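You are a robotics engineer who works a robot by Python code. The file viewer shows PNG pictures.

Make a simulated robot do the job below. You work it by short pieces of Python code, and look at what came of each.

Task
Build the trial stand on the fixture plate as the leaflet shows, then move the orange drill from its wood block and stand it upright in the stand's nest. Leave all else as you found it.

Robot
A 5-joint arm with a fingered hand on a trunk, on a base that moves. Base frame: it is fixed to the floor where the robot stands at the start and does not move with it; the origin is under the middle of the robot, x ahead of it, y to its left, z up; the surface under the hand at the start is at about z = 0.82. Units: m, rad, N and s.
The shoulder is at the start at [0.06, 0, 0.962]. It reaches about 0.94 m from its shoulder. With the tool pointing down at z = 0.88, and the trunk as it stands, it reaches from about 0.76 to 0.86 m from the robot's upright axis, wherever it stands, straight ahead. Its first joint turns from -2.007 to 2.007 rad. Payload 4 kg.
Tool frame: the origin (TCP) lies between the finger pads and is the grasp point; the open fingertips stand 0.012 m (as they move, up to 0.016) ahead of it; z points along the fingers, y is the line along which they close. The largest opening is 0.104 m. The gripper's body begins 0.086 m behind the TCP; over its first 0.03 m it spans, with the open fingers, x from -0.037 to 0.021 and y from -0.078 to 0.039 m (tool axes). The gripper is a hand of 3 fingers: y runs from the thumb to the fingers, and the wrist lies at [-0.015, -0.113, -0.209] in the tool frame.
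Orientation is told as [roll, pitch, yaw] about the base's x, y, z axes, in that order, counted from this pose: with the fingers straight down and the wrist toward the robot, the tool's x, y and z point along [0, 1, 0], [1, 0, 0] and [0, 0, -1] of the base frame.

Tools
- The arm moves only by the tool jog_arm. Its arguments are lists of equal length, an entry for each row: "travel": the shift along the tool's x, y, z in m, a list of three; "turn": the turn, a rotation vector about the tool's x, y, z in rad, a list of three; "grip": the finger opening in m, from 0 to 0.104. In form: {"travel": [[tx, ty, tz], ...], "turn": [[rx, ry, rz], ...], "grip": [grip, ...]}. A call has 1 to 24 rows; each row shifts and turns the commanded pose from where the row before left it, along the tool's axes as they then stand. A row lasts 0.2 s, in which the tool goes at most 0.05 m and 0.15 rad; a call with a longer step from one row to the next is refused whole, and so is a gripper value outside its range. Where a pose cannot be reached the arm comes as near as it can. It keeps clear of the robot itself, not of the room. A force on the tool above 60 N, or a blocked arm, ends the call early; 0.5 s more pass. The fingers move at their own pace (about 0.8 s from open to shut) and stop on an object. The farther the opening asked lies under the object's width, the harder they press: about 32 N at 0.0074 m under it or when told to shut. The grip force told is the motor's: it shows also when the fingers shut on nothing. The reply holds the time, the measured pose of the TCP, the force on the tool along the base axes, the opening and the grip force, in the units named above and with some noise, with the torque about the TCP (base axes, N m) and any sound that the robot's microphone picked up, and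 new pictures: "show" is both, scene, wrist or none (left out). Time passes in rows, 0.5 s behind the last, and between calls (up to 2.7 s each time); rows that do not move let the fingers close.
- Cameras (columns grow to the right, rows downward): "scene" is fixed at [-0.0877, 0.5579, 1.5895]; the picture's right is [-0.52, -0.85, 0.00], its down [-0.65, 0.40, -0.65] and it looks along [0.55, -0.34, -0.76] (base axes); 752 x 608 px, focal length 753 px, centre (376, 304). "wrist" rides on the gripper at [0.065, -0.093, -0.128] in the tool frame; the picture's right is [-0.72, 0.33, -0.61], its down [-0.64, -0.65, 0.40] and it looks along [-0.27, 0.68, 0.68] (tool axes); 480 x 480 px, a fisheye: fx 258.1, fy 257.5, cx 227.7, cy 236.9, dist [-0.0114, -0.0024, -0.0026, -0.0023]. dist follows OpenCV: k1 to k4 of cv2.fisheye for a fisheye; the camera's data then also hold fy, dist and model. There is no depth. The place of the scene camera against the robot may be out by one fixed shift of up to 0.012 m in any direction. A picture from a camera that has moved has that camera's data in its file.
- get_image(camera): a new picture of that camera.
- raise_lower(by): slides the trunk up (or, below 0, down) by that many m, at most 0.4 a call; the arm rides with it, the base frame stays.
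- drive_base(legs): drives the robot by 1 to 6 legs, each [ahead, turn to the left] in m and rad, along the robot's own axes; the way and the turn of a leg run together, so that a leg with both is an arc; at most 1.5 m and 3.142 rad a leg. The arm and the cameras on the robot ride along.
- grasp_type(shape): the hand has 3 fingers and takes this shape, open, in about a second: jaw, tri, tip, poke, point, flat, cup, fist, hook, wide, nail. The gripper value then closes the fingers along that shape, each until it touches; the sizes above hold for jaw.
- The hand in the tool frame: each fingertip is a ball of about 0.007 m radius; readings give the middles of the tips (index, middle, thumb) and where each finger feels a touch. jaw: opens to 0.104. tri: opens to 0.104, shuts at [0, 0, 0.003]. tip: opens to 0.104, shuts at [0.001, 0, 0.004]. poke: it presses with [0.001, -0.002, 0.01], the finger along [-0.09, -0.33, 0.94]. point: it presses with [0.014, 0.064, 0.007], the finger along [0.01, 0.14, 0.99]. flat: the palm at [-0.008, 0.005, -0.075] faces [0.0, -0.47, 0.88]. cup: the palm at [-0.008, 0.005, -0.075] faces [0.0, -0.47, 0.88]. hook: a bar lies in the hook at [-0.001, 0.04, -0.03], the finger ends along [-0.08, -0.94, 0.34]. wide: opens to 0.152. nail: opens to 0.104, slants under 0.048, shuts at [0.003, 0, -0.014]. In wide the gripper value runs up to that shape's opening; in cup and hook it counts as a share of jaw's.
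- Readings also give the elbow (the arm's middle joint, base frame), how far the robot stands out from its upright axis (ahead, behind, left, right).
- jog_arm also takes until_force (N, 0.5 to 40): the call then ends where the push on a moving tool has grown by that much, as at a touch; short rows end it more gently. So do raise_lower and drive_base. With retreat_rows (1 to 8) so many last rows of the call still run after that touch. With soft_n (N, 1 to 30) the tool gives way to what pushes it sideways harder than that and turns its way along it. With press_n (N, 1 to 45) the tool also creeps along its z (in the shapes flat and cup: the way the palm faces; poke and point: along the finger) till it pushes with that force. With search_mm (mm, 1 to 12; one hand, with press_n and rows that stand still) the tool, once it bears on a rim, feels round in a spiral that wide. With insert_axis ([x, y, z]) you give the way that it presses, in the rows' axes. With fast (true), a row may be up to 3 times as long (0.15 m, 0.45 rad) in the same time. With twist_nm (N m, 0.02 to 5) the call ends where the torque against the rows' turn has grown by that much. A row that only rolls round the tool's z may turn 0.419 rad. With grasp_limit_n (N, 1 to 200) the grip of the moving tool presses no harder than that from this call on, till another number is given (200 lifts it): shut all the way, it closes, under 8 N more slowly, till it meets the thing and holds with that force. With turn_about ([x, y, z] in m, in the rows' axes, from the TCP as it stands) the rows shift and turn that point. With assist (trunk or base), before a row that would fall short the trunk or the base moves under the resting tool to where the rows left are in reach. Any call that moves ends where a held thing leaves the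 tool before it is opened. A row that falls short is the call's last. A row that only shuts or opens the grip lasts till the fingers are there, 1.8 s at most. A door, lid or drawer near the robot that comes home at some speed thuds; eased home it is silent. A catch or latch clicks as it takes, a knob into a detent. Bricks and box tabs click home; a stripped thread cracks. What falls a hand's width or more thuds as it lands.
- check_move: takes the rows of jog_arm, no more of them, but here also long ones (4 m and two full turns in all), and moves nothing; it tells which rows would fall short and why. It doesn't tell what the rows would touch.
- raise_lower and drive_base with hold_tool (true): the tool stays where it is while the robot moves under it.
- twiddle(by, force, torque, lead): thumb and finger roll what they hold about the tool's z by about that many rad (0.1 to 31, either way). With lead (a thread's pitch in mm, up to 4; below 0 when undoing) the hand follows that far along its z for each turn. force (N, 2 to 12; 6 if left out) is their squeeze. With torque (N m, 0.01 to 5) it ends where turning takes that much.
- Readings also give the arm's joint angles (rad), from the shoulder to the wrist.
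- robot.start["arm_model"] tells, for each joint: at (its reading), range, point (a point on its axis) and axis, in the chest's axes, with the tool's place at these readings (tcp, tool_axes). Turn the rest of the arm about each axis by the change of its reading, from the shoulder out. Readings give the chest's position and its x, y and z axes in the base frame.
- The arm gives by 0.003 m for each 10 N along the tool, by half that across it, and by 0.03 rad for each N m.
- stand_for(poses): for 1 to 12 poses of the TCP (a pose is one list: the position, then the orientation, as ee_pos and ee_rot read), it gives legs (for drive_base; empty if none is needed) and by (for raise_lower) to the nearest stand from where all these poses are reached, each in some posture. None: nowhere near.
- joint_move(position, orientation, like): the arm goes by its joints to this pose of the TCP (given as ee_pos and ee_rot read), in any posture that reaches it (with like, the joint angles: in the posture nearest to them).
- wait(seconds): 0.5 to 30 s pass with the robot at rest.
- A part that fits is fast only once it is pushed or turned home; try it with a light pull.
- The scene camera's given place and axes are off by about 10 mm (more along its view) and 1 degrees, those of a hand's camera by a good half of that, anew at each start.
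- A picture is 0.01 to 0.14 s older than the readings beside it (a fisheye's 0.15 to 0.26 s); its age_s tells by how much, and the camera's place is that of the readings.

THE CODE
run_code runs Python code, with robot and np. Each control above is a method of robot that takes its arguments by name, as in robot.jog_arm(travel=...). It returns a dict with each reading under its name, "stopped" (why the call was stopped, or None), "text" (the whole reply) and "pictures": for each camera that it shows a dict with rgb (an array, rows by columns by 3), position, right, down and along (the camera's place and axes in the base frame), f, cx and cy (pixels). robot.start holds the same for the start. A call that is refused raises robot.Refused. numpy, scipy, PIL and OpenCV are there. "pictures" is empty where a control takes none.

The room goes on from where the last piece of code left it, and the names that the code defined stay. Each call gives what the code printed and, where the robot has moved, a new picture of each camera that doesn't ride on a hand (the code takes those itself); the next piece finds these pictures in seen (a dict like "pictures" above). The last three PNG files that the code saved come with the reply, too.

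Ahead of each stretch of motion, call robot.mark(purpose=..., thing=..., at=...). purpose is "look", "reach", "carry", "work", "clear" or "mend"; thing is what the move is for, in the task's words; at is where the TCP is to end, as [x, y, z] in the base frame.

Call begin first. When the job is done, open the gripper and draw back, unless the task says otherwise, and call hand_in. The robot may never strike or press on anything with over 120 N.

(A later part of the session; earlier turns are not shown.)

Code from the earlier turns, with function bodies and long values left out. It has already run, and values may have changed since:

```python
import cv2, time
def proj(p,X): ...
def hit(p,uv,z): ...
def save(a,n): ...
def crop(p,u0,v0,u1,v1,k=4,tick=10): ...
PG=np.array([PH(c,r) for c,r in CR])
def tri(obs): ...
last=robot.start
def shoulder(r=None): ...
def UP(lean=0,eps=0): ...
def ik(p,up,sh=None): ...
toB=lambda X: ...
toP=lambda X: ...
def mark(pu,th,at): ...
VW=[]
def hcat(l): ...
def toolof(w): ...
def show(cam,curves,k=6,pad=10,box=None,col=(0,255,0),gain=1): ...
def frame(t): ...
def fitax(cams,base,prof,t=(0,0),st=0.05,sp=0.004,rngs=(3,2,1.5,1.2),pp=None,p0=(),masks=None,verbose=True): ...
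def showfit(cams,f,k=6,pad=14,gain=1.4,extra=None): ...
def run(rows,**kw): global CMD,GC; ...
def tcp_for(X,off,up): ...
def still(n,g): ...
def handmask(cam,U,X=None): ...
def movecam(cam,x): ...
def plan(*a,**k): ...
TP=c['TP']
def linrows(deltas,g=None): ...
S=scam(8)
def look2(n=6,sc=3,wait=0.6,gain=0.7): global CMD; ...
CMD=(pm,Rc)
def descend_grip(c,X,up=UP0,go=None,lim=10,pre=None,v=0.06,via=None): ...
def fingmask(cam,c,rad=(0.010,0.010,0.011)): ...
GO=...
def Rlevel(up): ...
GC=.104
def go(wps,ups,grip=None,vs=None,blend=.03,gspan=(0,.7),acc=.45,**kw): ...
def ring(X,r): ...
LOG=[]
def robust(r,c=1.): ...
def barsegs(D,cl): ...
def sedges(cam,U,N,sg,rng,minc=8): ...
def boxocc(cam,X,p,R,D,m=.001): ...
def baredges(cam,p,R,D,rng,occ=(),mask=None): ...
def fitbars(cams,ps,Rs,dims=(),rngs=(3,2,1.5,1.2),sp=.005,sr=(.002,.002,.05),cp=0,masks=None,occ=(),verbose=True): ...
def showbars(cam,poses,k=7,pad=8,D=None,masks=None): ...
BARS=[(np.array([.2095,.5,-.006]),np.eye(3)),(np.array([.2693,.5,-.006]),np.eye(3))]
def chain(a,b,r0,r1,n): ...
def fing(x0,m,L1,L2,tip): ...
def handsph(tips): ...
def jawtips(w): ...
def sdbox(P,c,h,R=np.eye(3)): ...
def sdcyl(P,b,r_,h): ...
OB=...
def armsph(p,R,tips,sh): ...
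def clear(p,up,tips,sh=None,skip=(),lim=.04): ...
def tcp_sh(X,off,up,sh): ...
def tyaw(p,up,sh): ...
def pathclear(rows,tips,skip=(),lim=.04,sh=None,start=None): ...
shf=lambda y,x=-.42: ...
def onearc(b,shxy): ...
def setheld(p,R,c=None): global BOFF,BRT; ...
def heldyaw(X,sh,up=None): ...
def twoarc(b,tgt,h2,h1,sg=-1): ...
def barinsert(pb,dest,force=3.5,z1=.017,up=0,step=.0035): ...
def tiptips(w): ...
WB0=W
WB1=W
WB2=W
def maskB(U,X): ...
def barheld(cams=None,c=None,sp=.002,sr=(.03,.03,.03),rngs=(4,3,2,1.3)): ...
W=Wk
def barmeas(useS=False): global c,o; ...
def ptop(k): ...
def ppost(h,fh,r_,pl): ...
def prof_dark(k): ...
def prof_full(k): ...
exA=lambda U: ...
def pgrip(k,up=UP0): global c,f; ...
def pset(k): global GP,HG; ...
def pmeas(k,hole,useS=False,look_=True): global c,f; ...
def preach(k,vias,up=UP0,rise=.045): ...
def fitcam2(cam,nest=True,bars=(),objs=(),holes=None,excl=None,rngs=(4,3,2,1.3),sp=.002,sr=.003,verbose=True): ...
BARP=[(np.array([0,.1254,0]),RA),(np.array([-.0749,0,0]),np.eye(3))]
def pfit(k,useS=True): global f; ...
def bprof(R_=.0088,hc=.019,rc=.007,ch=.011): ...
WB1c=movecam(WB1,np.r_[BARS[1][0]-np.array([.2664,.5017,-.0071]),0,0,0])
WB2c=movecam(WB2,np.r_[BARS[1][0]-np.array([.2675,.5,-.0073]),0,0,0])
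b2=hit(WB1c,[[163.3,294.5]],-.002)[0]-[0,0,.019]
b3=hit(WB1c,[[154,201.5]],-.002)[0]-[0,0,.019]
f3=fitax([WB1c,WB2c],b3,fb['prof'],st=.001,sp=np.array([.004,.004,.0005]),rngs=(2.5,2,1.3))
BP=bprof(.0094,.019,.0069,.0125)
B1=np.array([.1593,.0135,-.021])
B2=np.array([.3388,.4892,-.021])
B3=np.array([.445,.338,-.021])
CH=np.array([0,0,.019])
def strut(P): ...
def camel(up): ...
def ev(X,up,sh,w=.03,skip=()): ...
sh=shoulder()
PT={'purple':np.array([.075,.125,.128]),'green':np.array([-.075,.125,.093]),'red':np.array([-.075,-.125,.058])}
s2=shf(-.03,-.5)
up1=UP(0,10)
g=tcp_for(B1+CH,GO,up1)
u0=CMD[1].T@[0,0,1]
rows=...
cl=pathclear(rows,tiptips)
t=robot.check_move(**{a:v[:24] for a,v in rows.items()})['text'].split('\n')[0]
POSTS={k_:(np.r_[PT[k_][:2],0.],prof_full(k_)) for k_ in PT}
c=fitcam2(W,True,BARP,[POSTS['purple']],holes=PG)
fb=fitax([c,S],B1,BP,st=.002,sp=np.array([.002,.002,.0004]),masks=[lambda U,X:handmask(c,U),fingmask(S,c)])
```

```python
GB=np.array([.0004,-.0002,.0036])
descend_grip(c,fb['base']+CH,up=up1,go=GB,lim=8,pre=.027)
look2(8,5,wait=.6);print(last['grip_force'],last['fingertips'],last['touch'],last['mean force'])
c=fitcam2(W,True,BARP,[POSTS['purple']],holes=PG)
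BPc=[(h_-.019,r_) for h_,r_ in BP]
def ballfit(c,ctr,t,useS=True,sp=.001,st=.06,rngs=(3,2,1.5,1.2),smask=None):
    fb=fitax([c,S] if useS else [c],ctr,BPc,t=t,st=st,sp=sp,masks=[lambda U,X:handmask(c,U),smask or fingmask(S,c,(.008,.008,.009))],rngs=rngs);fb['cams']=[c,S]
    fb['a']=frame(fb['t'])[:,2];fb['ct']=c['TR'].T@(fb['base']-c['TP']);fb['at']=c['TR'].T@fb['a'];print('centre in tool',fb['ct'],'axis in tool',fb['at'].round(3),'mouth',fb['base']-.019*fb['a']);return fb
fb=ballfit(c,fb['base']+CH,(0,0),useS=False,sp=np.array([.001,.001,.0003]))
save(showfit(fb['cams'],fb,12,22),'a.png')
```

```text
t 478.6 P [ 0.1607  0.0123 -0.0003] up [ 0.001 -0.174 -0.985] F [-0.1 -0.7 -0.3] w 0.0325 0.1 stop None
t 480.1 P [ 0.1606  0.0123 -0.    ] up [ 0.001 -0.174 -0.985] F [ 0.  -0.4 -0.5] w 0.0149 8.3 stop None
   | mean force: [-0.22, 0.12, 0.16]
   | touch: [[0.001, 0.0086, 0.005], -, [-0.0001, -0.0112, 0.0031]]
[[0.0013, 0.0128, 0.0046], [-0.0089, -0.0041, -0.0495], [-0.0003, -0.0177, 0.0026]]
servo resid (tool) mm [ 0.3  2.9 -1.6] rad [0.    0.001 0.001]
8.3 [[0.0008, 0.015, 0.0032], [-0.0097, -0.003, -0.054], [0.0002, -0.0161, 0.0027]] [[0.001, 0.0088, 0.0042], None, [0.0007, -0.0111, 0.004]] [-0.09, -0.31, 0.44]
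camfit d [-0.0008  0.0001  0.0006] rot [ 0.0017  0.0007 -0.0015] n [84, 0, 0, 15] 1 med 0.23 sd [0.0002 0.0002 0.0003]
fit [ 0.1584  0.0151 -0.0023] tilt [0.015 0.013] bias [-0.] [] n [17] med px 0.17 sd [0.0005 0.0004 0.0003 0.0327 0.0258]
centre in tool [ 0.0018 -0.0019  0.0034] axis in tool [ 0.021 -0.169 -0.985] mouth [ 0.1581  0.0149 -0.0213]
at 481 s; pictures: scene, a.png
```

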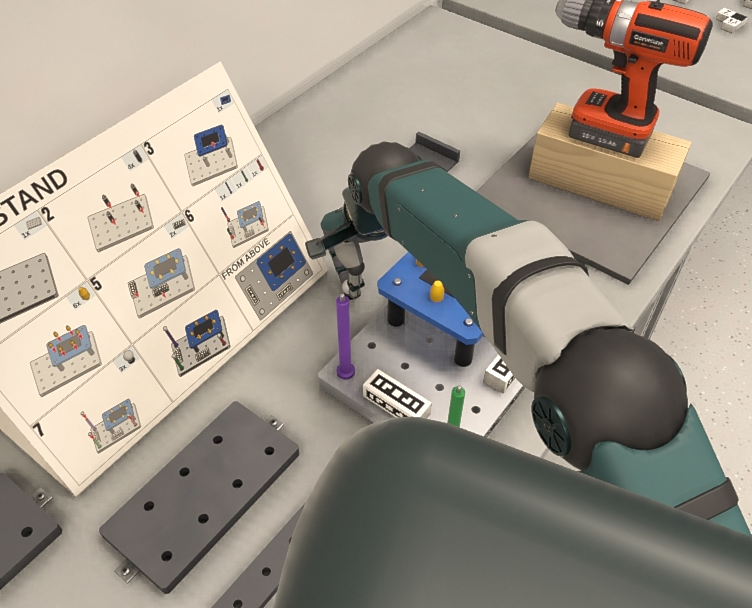

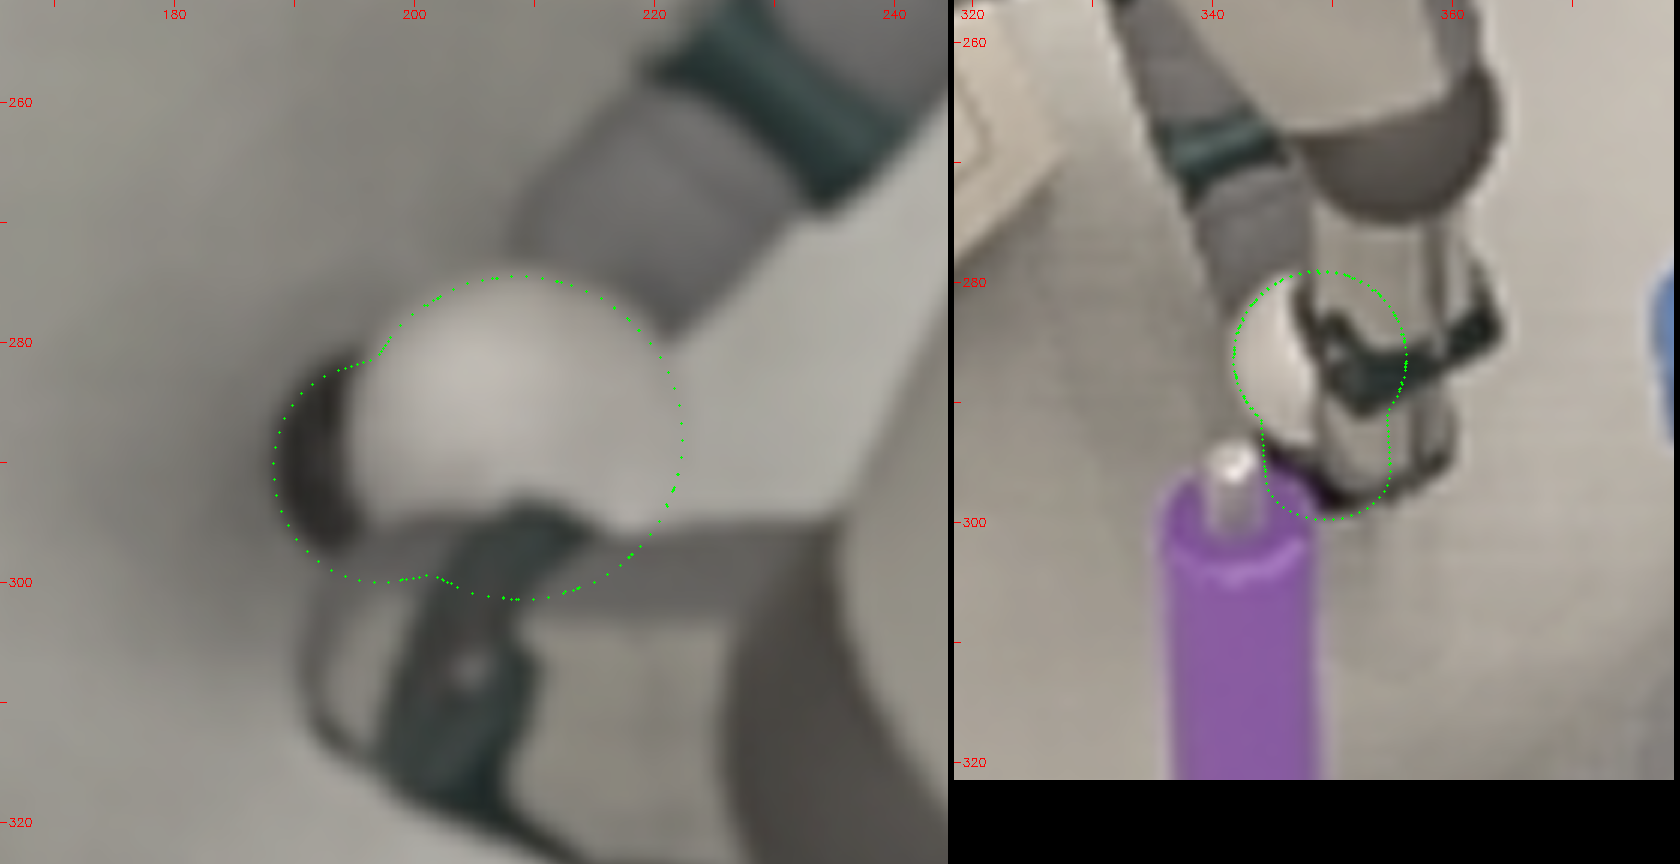

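```python
import inspect
np.set_printoptions(precision=4,suppress=True,threshold=60)
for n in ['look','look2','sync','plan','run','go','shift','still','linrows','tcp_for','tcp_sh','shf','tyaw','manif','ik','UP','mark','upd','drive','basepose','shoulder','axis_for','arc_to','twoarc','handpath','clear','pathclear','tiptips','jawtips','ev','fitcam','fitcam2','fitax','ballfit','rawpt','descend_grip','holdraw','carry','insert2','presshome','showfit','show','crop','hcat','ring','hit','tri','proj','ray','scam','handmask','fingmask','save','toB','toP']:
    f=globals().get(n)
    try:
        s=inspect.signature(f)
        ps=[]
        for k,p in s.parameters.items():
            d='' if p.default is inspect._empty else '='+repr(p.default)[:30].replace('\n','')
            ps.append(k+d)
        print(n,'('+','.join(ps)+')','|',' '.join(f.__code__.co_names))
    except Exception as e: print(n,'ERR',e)
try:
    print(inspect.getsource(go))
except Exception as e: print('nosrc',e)
print(list(OB.keys()))
print(list(fb.keys()))
```

```text
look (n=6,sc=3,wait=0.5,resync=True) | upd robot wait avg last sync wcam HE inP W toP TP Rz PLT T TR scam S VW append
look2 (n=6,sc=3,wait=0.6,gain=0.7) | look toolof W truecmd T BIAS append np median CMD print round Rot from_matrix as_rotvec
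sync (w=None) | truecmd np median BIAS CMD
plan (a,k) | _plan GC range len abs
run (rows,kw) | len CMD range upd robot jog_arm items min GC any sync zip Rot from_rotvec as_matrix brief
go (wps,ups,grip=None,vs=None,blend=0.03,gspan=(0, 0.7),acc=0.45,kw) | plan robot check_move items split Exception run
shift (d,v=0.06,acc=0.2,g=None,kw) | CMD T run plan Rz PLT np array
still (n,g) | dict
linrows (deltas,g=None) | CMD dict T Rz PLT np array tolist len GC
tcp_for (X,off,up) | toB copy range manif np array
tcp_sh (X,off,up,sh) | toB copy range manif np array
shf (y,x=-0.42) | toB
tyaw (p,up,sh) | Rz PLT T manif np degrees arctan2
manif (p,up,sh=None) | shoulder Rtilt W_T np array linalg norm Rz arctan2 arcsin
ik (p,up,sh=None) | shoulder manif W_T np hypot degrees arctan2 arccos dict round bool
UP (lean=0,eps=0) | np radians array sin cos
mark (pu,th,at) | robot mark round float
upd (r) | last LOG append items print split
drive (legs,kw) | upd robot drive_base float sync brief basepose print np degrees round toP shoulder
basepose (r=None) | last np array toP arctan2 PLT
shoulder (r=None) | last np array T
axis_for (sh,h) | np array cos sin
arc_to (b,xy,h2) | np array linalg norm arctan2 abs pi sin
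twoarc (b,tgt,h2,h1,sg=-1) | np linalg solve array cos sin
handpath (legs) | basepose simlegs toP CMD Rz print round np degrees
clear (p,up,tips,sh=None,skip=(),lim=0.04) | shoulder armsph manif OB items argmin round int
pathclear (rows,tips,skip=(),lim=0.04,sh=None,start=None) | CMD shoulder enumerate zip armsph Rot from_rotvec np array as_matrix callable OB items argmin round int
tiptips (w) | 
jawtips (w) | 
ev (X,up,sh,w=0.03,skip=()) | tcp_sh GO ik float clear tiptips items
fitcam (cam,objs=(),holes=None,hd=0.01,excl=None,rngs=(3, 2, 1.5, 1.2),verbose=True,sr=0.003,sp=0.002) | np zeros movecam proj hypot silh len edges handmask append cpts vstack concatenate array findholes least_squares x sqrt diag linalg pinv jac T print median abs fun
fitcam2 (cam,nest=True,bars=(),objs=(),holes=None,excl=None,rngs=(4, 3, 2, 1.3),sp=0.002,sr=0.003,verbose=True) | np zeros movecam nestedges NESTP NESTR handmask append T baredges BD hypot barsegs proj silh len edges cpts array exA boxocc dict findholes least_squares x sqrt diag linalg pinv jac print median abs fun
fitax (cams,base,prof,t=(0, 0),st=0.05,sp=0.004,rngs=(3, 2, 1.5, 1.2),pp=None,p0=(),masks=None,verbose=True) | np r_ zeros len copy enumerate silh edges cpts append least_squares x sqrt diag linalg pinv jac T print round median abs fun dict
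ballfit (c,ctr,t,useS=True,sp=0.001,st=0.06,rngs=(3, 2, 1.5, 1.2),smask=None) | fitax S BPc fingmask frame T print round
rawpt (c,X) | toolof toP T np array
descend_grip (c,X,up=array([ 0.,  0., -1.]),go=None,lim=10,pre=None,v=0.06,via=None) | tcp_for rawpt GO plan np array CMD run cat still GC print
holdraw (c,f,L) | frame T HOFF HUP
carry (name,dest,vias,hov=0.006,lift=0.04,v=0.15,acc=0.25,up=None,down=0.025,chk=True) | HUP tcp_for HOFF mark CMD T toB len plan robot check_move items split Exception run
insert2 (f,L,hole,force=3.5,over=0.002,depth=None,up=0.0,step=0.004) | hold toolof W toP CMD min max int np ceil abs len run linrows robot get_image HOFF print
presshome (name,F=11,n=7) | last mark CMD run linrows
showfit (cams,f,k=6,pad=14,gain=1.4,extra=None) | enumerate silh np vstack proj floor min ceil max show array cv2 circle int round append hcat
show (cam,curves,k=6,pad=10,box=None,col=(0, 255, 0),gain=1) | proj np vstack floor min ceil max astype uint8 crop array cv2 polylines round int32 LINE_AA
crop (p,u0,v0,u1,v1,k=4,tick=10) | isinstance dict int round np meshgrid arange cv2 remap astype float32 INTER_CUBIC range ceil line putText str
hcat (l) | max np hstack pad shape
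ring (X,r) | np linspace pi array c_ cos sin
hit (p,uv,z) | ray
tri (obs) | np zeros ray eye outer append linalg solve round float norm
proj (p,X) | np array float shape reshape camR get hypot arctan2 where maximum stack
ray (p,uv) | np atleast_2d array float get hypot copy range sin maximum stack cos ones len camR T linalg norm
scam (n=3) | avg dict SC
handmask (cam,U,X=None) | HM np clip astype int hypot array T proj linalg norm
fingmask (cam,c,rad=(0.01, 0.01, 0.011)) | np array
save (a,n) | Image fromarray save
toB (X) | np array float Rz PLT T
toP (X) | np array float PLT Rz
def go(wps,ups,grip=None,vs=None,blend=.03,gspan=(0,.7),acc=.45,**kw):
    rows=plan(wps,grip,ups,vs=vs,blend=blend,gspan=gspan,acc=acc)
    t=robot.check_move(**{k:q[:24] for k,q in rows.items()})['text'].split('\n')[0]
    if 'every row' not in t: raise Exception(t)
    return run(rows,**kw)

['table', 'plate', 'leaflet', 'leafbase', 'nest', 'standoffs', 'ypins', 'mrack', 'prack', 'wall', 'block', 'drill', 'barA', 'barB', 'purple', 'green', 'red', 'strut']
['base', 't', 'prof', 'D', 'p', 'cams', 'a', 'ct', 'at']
at 481 s; pictures: none, as the robot has not moved
```

```python
print(BP,BPc,GB,GO,up1,GC,toP(CMD[0]))
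```

```text
[(0, 0.0069), (0.0125, 0.0069), (np.float64(0.011299970783683475), np.float64(0.005391618501699834)), (np.float64(0.012470211317685425), np.float64(0.006761794123183322)), (np.float64(0.013880393070858744), np.float64(0.007883503338686986)), (np.float64(0.015478698021890426), np.float64(0.008715528232927802)), (np.float64(0.01720639544346048), np.float64(0.009227295524408041)), (np.float64(0.019), np.float64(0.0094)), (np.float64(0.02079360455653952), np.float64(0.009227295524408041)), (np.float64(0.022521301978109573), np.float64(0.008715528232927802)), (np.float64(0.024119606929141255), np.float64(0.007883503338686986)), (np.float64(0.025529788682314574), np.float64(0.006761794123183322)), (np.float64(0.026700029216316524), np.float64(0.005391618501699834)), (np.float64(0.02758732730184045), np.float64(0.003823324444912522)), (np.float64(0.02815907860898121), np.float64(0.0021145399108323305)), (np.float64(0.0283942737739795), np.float64(0.00032805526900351017))] [(-0.019, 0.0069), (-0.006499999999999999, 0.0069), (np.float64(-0.007700029216316524), np.float64(0.005391618501699834)), (np.float64(-0.0065297886823145745), np.float64(0.006761794123183322)), (np.float64(-0.005119606929141256), np.float64(0.007883503338686986)), (np.float64(-0.0035213019781095735), np.float64(0.008715528232927802)), (np.float64(-0.00179360455653952), np.float64(0.009227295524408041)), (np.float64(0.0), np.float64(0.0094)), (np.float64(0.00179360455653952), np.float64(0.009227295524408041)), (np.float64(0.0035213019781095735), np.float64(0.008715528232927802)), (np.float64(0.005119606929141256), np.float64(0.007883503338686986)), (np.float64(0.0065297886823145745), np.float64(0.006761794123183322)), (np.float64(0.007700029216316524), np.float64(0.005391618501699834)), (np.float64(0.00858732730184045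), np.float64(0.003823324444912522)), (np.float64(0.00915907860898121), np.float64(0.0021145399108323305)), (np.float64(0.0093942737739795), np.float64(0.00032805526900351017))] [ 0.0004 -0.0002  0.0036] [0.0002 0.     0.004 ] [ 0.     -0.1736 -0.9848] 0.0 [ 0.16    0.0126 -0.0002]
at 481 s; pictures: none, as the robot has not moved
```

```python
HOFF=fb['ct']*0.6+0.4*np.array([.0008,-.001,.004])-0.019*up1;HUP=up1.copy()
dest=PT['purple']+[0,0,.008]
g=tcp_for(dest+[0,0,.005],HOFF,up1);p=CMD[0];u0=CMD[1].T@[0,0,1]
wps=[p+[0,0,.014],p+[0,0,.06],toB([.145,.03,.15]),toB([.10,.09,.20]),g+[0,0,.03],g]
rows=plan(wps,ups=[u0,u0]+[up1]*4,vs=[.03,.09,.15,.15,.12,.05],acc=.25,blend=[.002,.03,.04,.03,.015,0])
print(len(rows['grip']),pathclear(rows,tiptips(.017)),ik(g,up1),toP(g))
print(robot.check_move(**{k:q[:24] for k,q in rows.items()})['text'])
```

```text
16 {'table': (10, 12, 0), 'plate': (23, 34, 0), 'leaflet': (26, 9, 0), 'leafbase': (25, 9, 0), 'nest': (23, 30, 2), 'standoffs': (33, 30, 2), 'purple': (15, 12, 15)} {'D': np.float64(0.584), 'upper': np.float64(61.8), 'ok': True} [0.0765 0.1229 0.1633]
every row is in reach
fingertips at the last pose, as now bent (base frame): [[0.399, 0.317, 1.0], [0.392, 0.307, 1.06], [0.37, 0.317, 1.007]]
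at 481 s; pictures: scene
```

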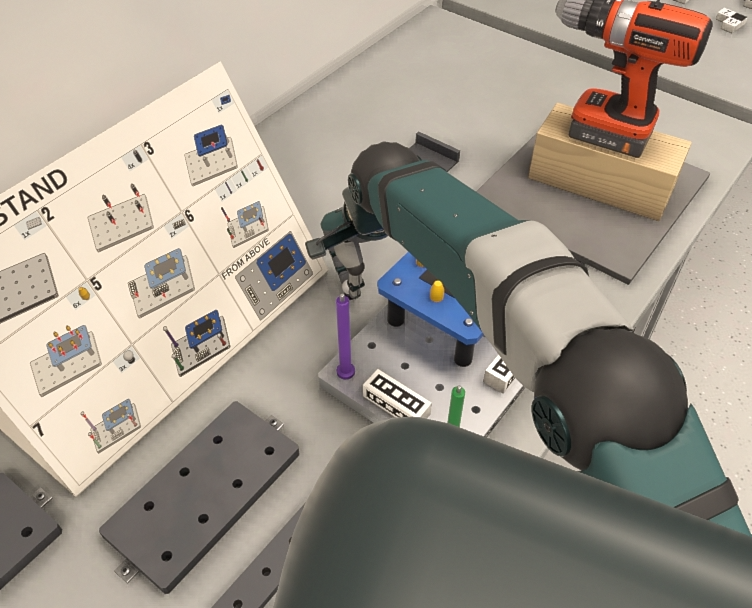

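```python
mark('carry','white marker ball onto the purple post',g-[0,0,.013])
run(rows)
look2()
def nearcam(W,bars=True):
    return fitcam2(W,True,list(BARP.values()) if bars else (),[POSTS[k] for k in POSTS])
print(type(BARP), {k:(v[0]) for k,v in BARP.items()} if isinstance(BARP,dict) else BARP)
save(cv2.resize(W['rgb'],None,fx=2,fy=2,interpolation=cv2.INTER_CUBIC),'w.png')
u=proj(S,dest);save(crop(S,u[0]-50,u[1]-60,u[0]+50,u[1]+50,8),'s.png')
```

```text
t 484.3 P [0.0751 0.1243 0.1615] up [ 0.    -0.172 -0.985] F [ 0.1  0.9 -0.2] w 0.0146 8.5 stop None
   | touch: [[0.0008, 0.0089, 0.0043], -, [0.0007, -0.0107, 0.0043]]
servo resid (tool) mm [0.9 1.1 0.7] rad [-0.001  0.    -0.001]
<class 'list'> [(array([0.    , 0.1254, 0.    ]), array([[ 0.,  1.,  0.],
       [-1.,  0., -0.],
       [-0.,  0.,  1.]])), (array([-0.0749,  0.    ,  0.    ]), array([[1., 0., 0.],
       [0., 1., 0.],
       [0., 0., 1.]]))]
at 485 s; pictures: scene, w.png, s.png
```

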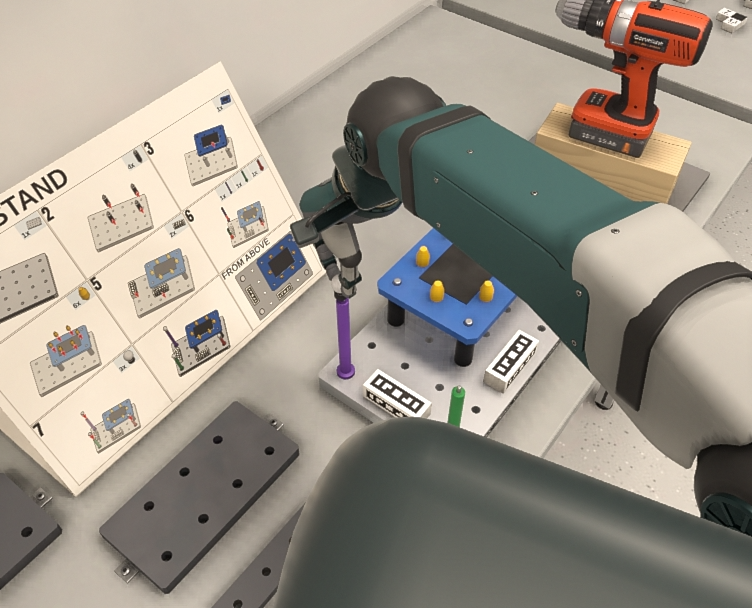

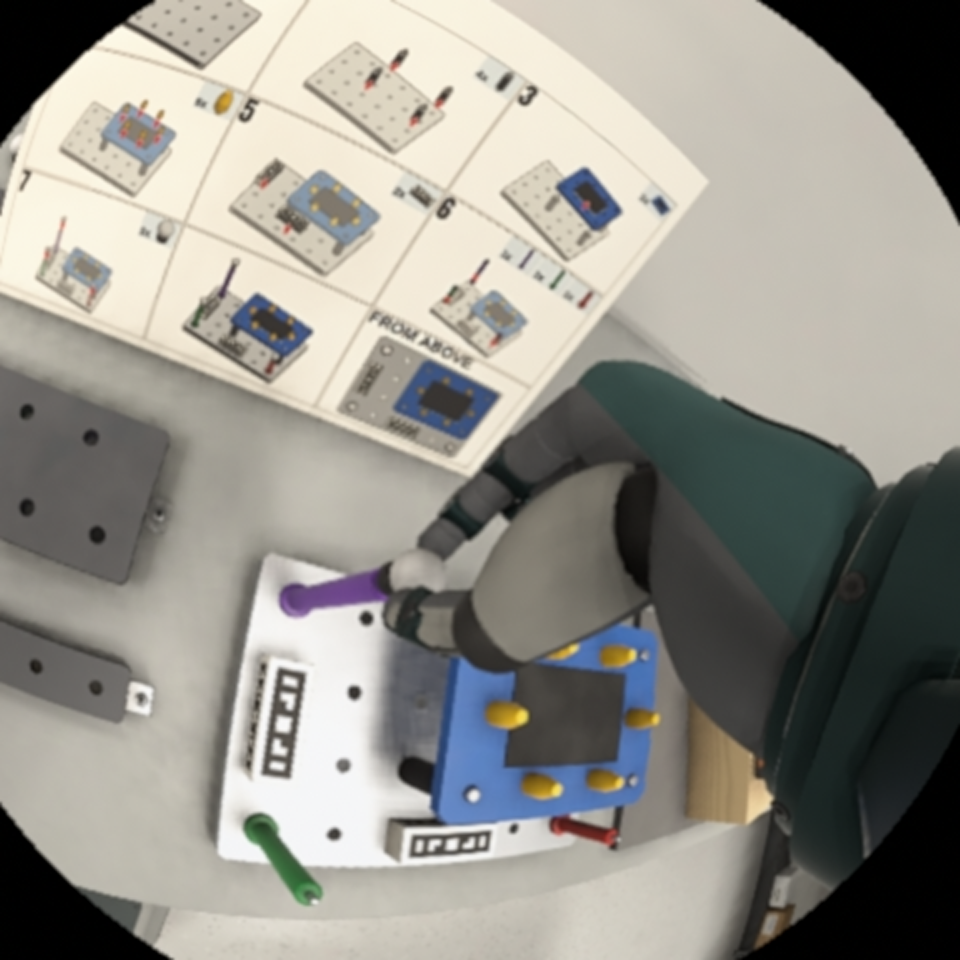

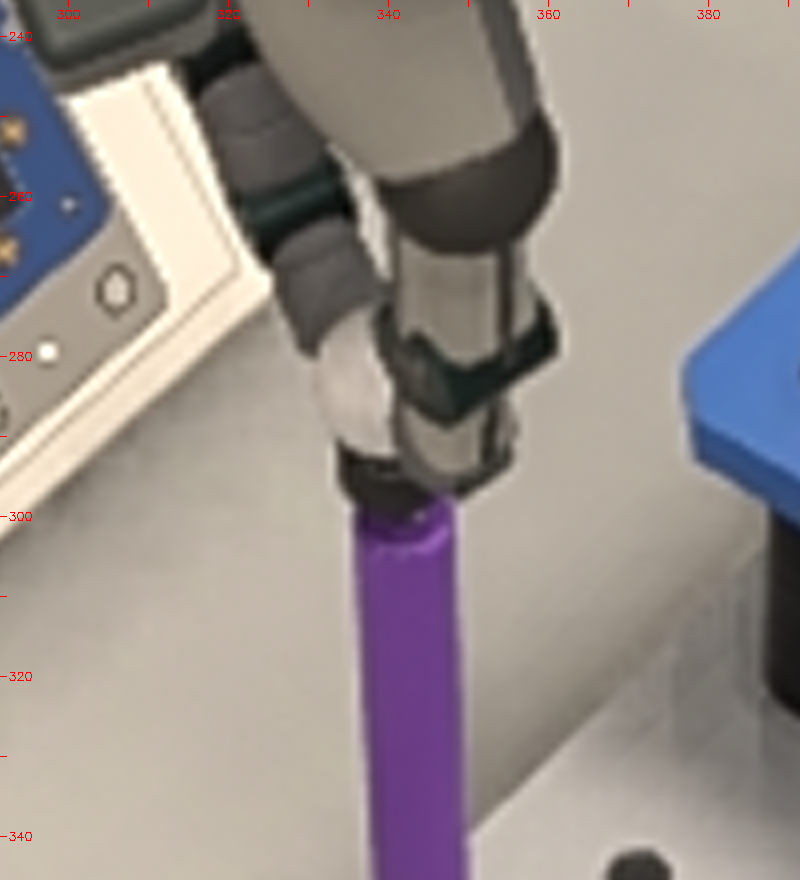

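```python
c=fitcam2(W,True,BARP,[POSTS['green'],POSTS['red']])
print('TP',c['TP'])
ctr=c['TP']+c['TR']@fb['ct']
f1=ballfit(c,ctr,(0,0))
pp=fitax([c,S],POSTS['purple'][0],POSTS['purple'][1],sp=.0004,masks=[lambda U,X:handmask(c,U)&(X[:,2]<.11),lambda U,X:X[:,2]<.122])
print('post tip',pp['base']+frame(pp['t'])[:,2]*.136)
save(showfit([c,S],f1,k=10),'a.png');save(showfit([c,S],pp,k=8),'b.png')
```

```text
camfit d [0.0001 0.0002 0.0012] rot [ 0.0002  0.0006 -0.0001] n [246, 36, 46, 80, 65] 0 med 0.25 sd [0.0004 0.0003 0.0005]
TP [0.0755 0.1246 0.1626]
fit [0.0728 0.1268 0.1587] tilt [-0.108 -0.022] bias [0.01 0.02] [] n [19, 24] med px 0.09 sd [0.0005 0.0005 0.0008 0.0237 0.023 ]
centre in tool [ 0.0011 -0.0025  0.0044] axis in tool [-0.06  -0.263 -0.963] mouth [0.0749 0.1272 0.1398]
fit [ 0.0753  0.1248 -0.0001] tilt [-0.002 -0.   ] bias [-0.29 -0.16] [] n [116, 143] med px 0.12 sd [0.0001 0.0002 0.0003 0.0018 0.0026]
post tip [0.075  0.1248 0.1359]
at 485 s; pictures: a.png, b.png
```

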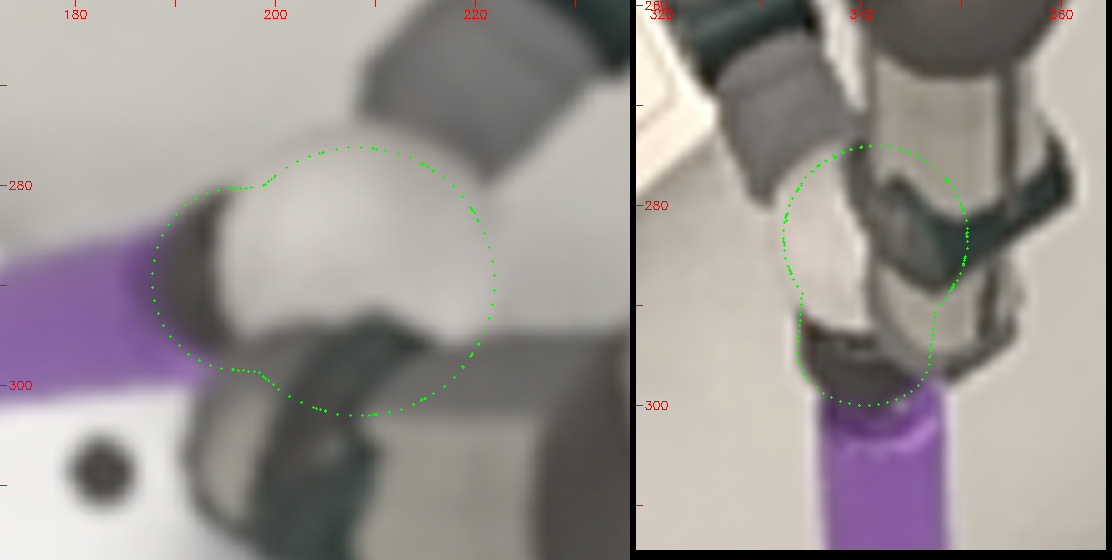

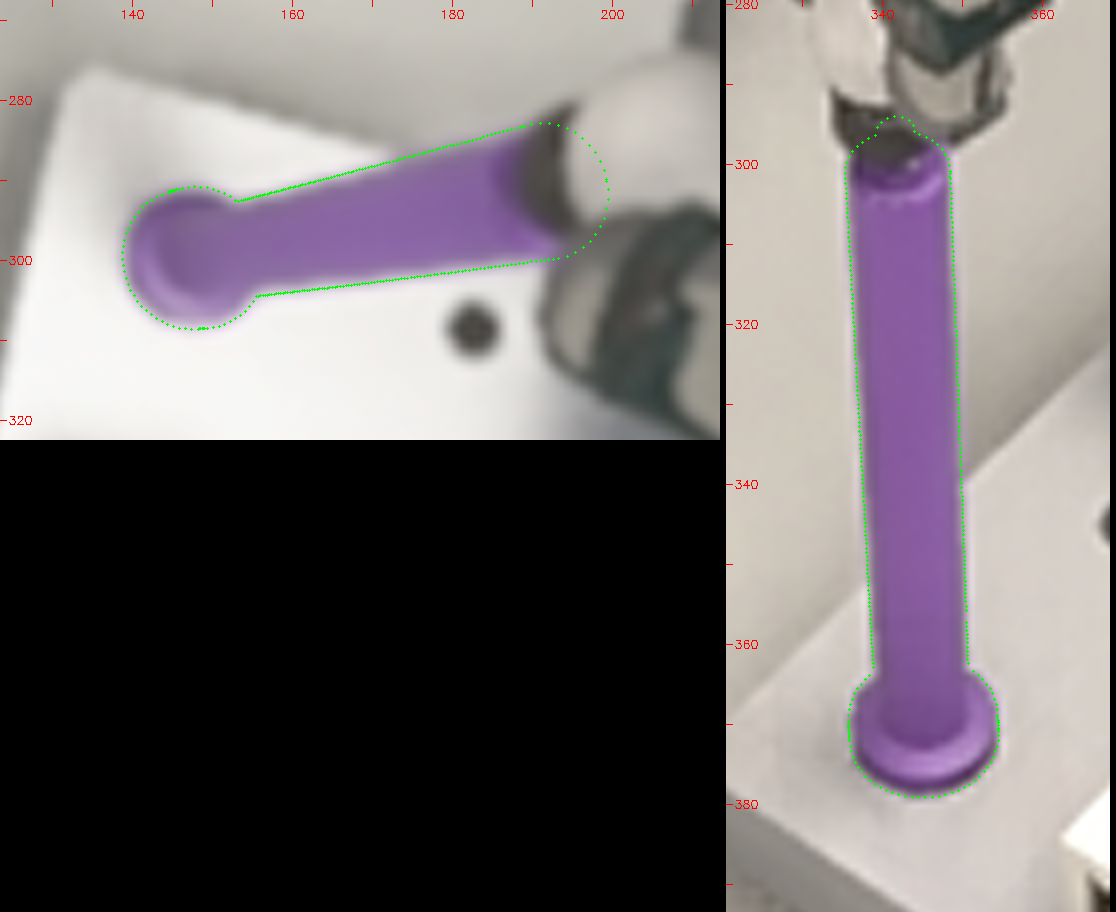

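```python
mW=lambda U,X:(U[:,1]<294)|((U[:,0]<191)&(U[:,1]<296))
mS=lambda U,X:((U[:,0]<338)&(U[:,1]>275))|((U[:,1]>297)&(U[:,0]<346))
for R in [None]:
    def ppf(k):
        return [(h*(1+k/.0094) if h>-.008 else h,r*(1+k/.0094) if i>1 else r) for i,(h,r) in enumerate(BPc)]
    f2=fitax([c,S],f1['base'],BPc,t=(0,0),st=.1,sp=.002,masks=[mW,mS],pp=ppf,p0=[0.]);a=frame(f2['t'])[:,2];print(f2['base']-.019*a,c['TR'].T@(f2['base']-c['TP']))
    f3=fitax([c,S],f1['base'],BPc,t=(0,0),st=.1,sp=.002,masks=[mW,mS]);a=frame(f3['t'])[:,2];print(f3['base']-.019*a,c['TR'].T@(f3['base']-c['TP']))
def junction(f):
    F=frame(f['t']);return (ring(np.zeros(3),.0069)+[0,0,-.0064])@F.T+f['base']
save(showfit([c,S],f2,k=14,extra=[junction(f2)],pad=8),'a.png');save(showfit([c,S],f3,k=14,extra=[junction(f3)],pad=8),'b.png')
```

```text
fit [0.0743 0.1259 0.1591] tilt [-0.013 -0.081] bias [0.01 0.09] [-0.0001] n [38, 33] med px 0.18 sd [0.0003 0.0004 0.0007 0.0175 0.0191]
[0.0746 0.1274 0.1402] [ 0.0008 -0.0009  0.0038]
fit [0.0745 0.126  0.1589] tilt [-0.004 -0.077] bias [0.   0.03] [] n [32, 34] med px 0.20 sd [0.0003 0.0004 0.0007 0.0128 0.0204]
[0.0746 0.1275 0.1399] [ 0.0009 -0.0008  0.004 ]
at 485 s; pictures: a.png, b.png
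```

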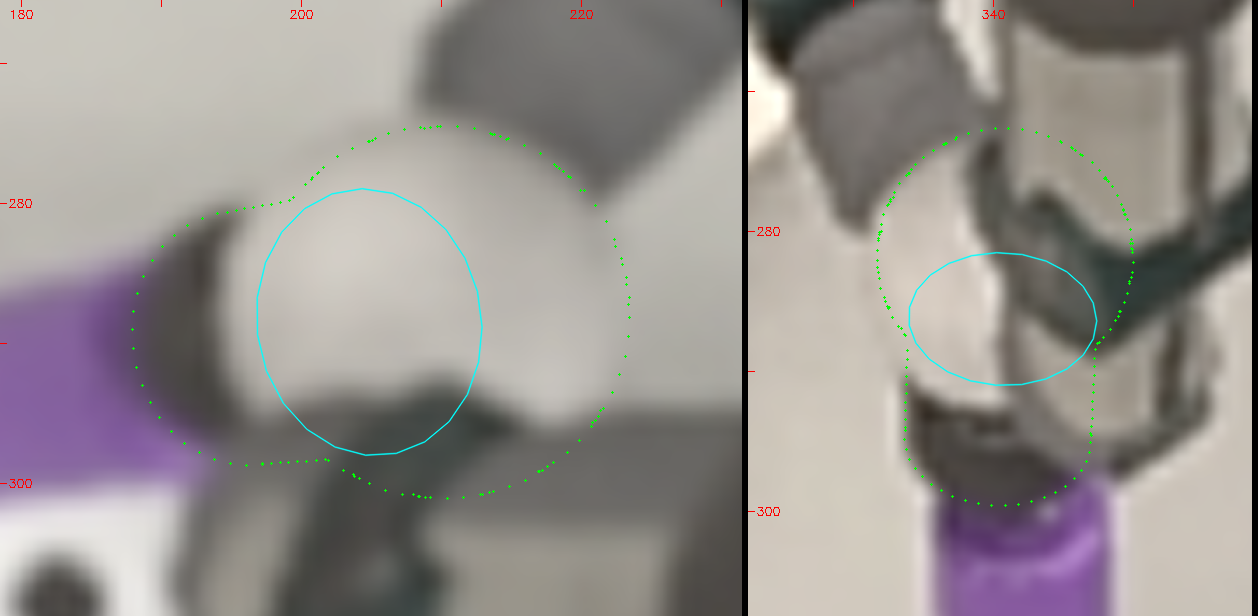

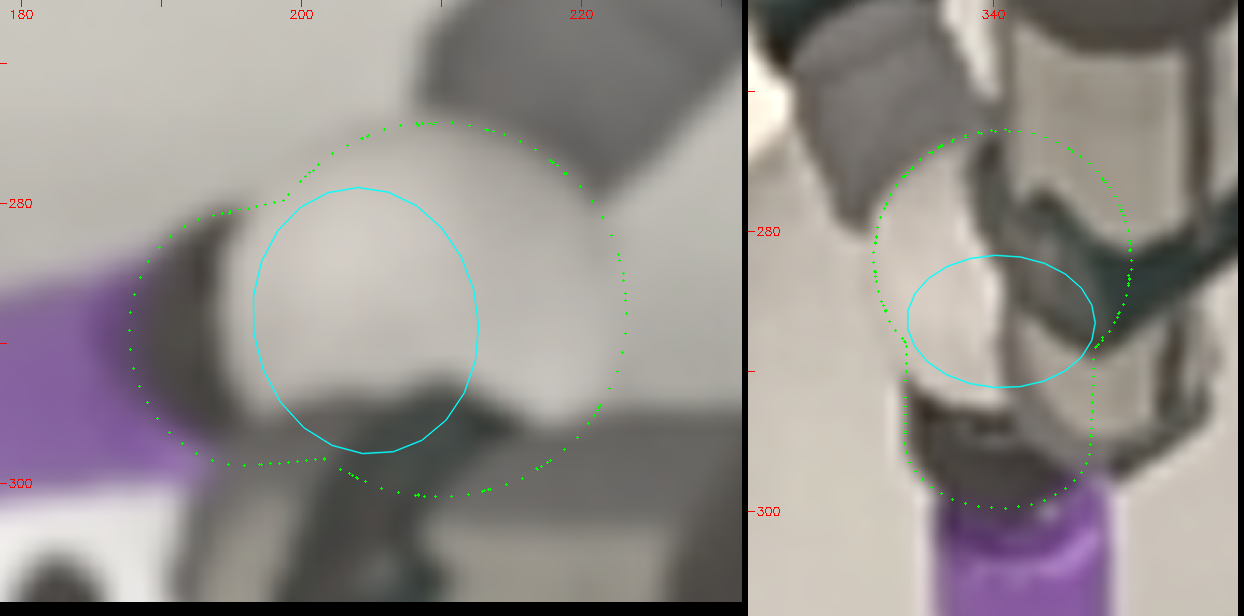

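```python
pm,Rm=toolof(W['raw']);e=toP(pm)-toP(CMD[0]);print('e',e)
mouth=np.array([.0746,.1272,.140]);tipP=np.array([.075,.1248,.136]);d=tipP-mouth+e*[1,1,0]
HOFF=c['TR'].T@(mouth-c['TP']);zcorr=c['TP'][2]-TP[2];corr=c['TP']-toP(pm)
mark('work','white marker ball onto the purple post',CMD[0]-[0,0,.012])
r=run(linrows([[d[0],d[1],-.0005],[0,0,-.0015]]+[[0,0,-.003]]*4),until_force=2.5)
look2();pm,Rm=toolof(W['raw']);print('mouth',toP(pm+Rm@HOFF)+corr,W['raw']['r']['text'])
u=proj(S,dest);uw=proj(W,dest)
save(hcat([crop(W,uw[0]-35,uw[1]-35,uw[0]+40,uw[1]+35,10),crop(S,u[0]-25,u[1]-35,u[0]+30,u[1]+35,10)]),'s.png')
```

```text
e [ 0.0001  0.0002 -0.0004]
   ** t 486.7 ['heard: snap']
t 486.7 P [0.0758 0.1215 0.1529] up [-0.    -0.174 -0.985] F [-0.4 -1.3  0.6] w 0.0145 7.5 stop stopped in row 6: the force on the tool changed by as much as was asked; the commanded pose now lies on the row's line, as far along as the tool got
   | touch: [[0.0012, 0.0089, 0.0043], -, [0.0011, -0.0104, 0.0041]]
   | heard: snap
   | stopped in row 6: the force on the tool changed by as much as was asked; the commanded pose now lies on the row's line, as far along as the tool got
servo resid (tool) mm [0.4 1.3 0.1] rad [ 0.    -0.    -0.003]
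mouth [0.0751 0.1242 0.1316] time_s: 487.3
ee_pos: [0.3883, 0.3137, 0.9988]
ee_rot: [-0.001, 0.176, -0.024]
wrist_force: [-0.2, 0.2, 0.8]
mean force: [-0.43, 0.03, -0.53]
ft_torque: [-0.03, 0.0, 0.0]
gripper_width: 0.0145
grip_force: 7.8
shape: tip
fingertips: [[0.0008, 0.015, 0.0032], [-0.0088, -0.0019, -0.0581], [0.0002, -0.0161, 0.0027]]
touch: [[0.0008, 0.0085, 0.0046], -, [0.0003, -0.0107, 0.004]]
joint angles: [-0.932, 0.386, 0.0, 1.398, 0.0, 0.887, -0.003]
elbow: [-0.0432, 0.3116, 1.2636]
trunk travel left (down, up): [-0.475, 0.515]
robot x, y, heading: [-0.2413, 0.3668, -0.958]
stands out: [0.452, 0.286, 0.538, 0.326]
chest position: [-0.2383, 0.3653, 0.9611]
chest axes: [[0.5742, -0.8187, 0.0], [0.8187, 0.5742, -0.0002], [0.0002, 0.0001, 1.0]]
at 487 s; pictures: scene, s.png
```

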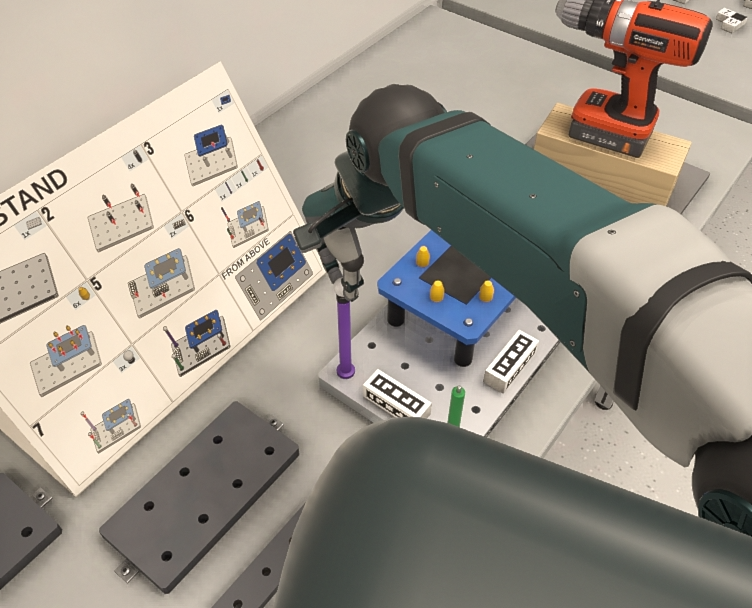

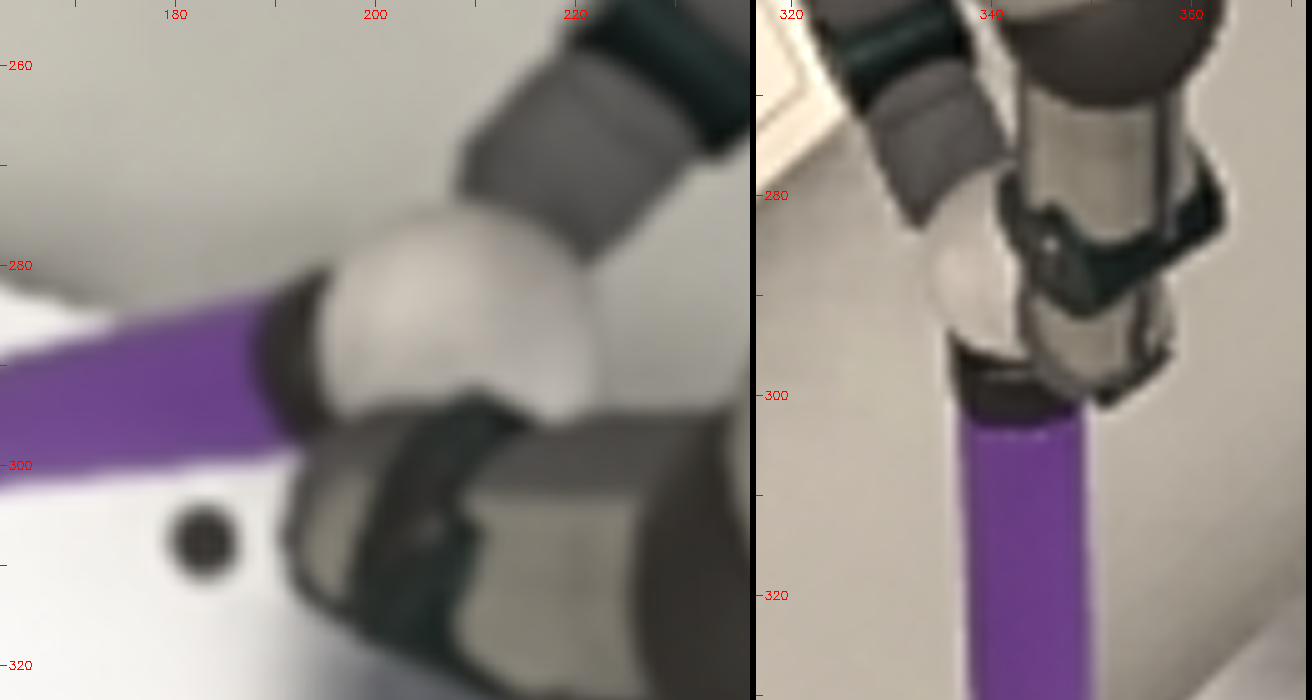

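```python
c0=VW[-2];S0=c0['S']
c=fitcam2(W,True,BARP,[POSTS['green'],POSTS['red']]);print('TP',c['TP'],'centre',c['TP']+c['TR']@np.array([.0008,-.001,.004]))
pp2=fitax([c,S],POSTS['purple'][0],POSTS['purple'][1],sp=.0004,masks=[lambda U,X:handmask(c,U)&(X[:,2]<.11),lambda U,X:X[:,2]<.122])
ax=frame(pp2['t'])[:,2]
cv=lambda p_,a_:[ring(p_+a_*h,.0069)[::1] for h in (.128,)]
box=(328,270,360,312)
A=show(S0,cv(pp['base'],frame(pp['t'])[:,2]),20,box=box,gain=1.3);B=show(S,cv(pp2['base'],ax),20,box=box,gain=1.3)
save(hcat([A,B,crop(S,*box,20)]),'a.png')
```

```text
camfit d [-0.0006  0.0001  0.0021] rot [-0.0002  0.0002 -0.0025] n [241, 37, 69, 80, 65] 0 med 0.28 sd [0.0003 0.0002 0.0005]
TP [0.0752 0.1216 0.1551] centre [0.0739 0.123  0.1514]
fit [ 0.0756  0.1244 -0.0002] tilt [-0.008 -0.007] bias [-0.31 -0.21] [] n [114, 141] med px 0.09 sd [0.0001 0.0002 0.0003 0.0019 0.0028]
at 487 s; pictures: a.png
```

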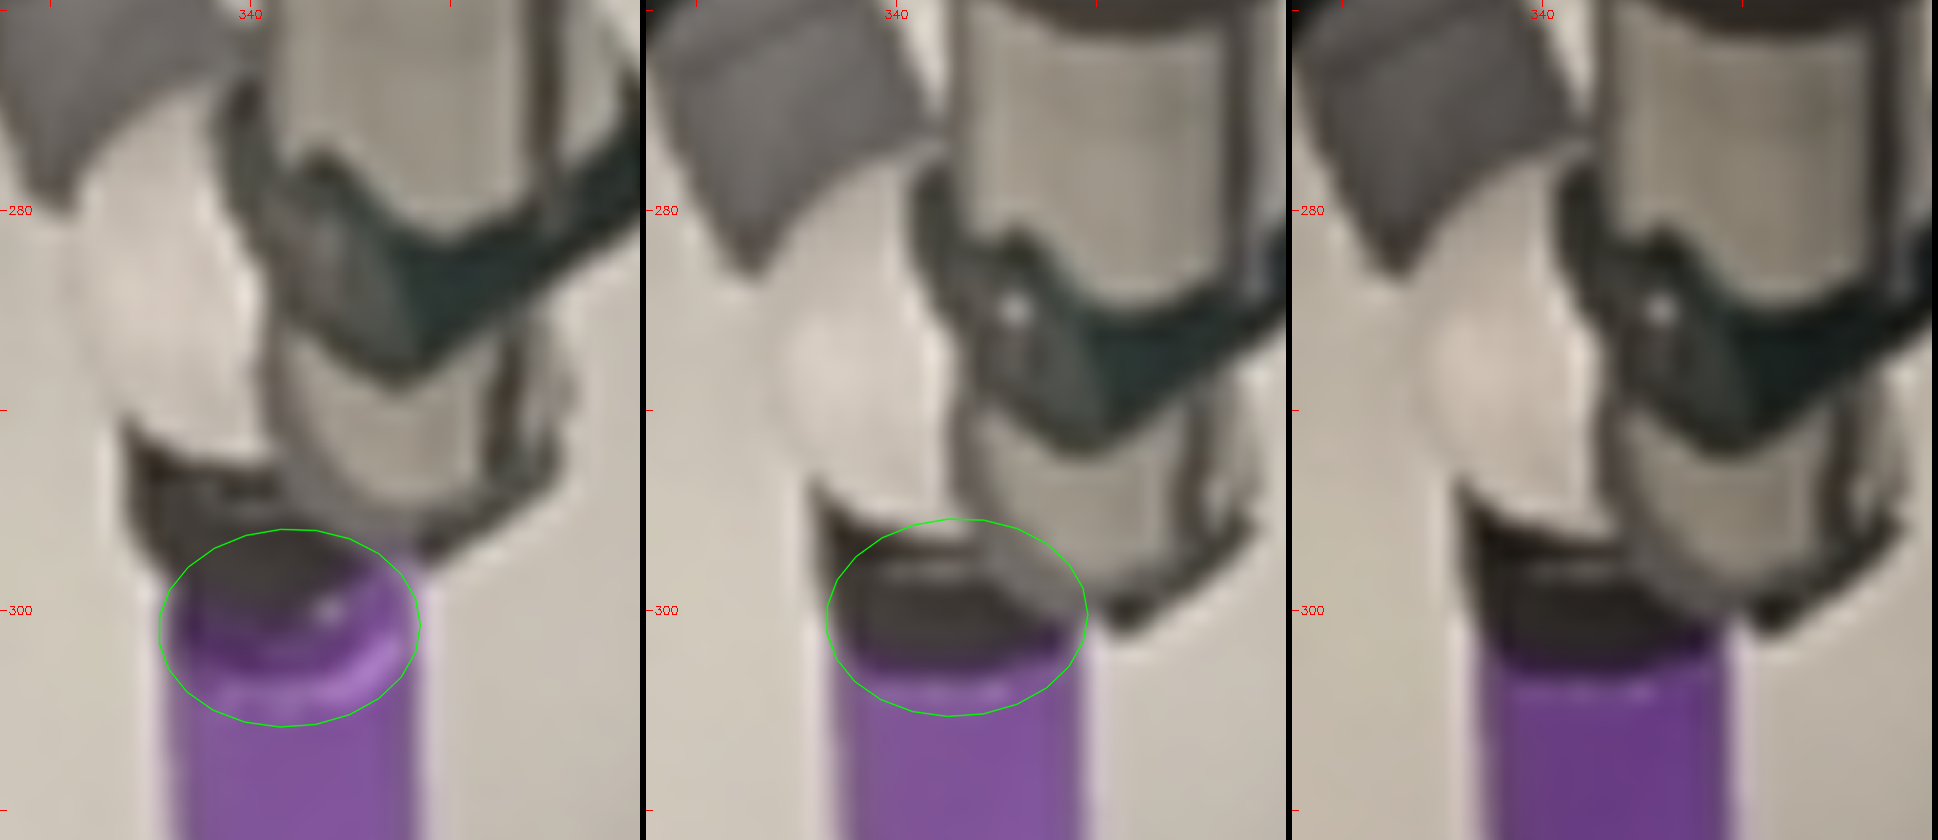

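```python
mark('work','white marker ball onto the purple post',CMD[0]-[0,0,.002])
r=run(linrows([[0.0004,.0007,-.0015]]*2+[[0,0,-.0015]]*3),until_force=5)
look2();print(W['raw']['r']['mean force'],W['raw']['r']['touch'])
c=fitcam2(W,True,BARP,[POSTS['green'],POSTS['red']]);print('TP',c['TP'],'centre',c['TP']+c['TR']@np.array([.0008,-.001,.004]))
save(hcat([crop(VW[-2]['S'],*box,20),crop(S,*box,20)]),'a.png')
```

```text
t 488.6 P [0.0756 0.1229 0.1523] up [-0.001 -0.174 -0.985] F [-0.1  0.8  1.9] w 0.0146 7.8 stop stopped in row 4: the force on the tool changed by as much as was asked; the commanded pose now lies on the row's line, as far along as the tool got
   | touch: [[0.0014, 0.0093, 0.0044], -, [0.0013, -0.0114, 0.0039]]
   | stopped in row 4: the force on the tool changed by as much as was asked; the commanded pose now lies on the row's line, as far along as the tool got
servo resid (tool) mm [ 0.   0.2 -0.3] rad [ 0.    -0.002 -0.002]
[-0.26, -0.02, 1.83] [[0.0014, 0.0091, 0.0045], None, [0.001, -0.0116, 0.0042]]
camfit d [ 0.0007 -0.0001  0.002 ] rot [ 0.0006 -0.0004 -0.0017] n [247, 37, 69, 78, 62] 0 med 0.27 sd [0.0003 0.0002 0.0005]
TP [0.0764 0.1229 0.1543] centre [0.0751 0.1243 0.1506]
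at 489 s; pictures: scene, a.png
```

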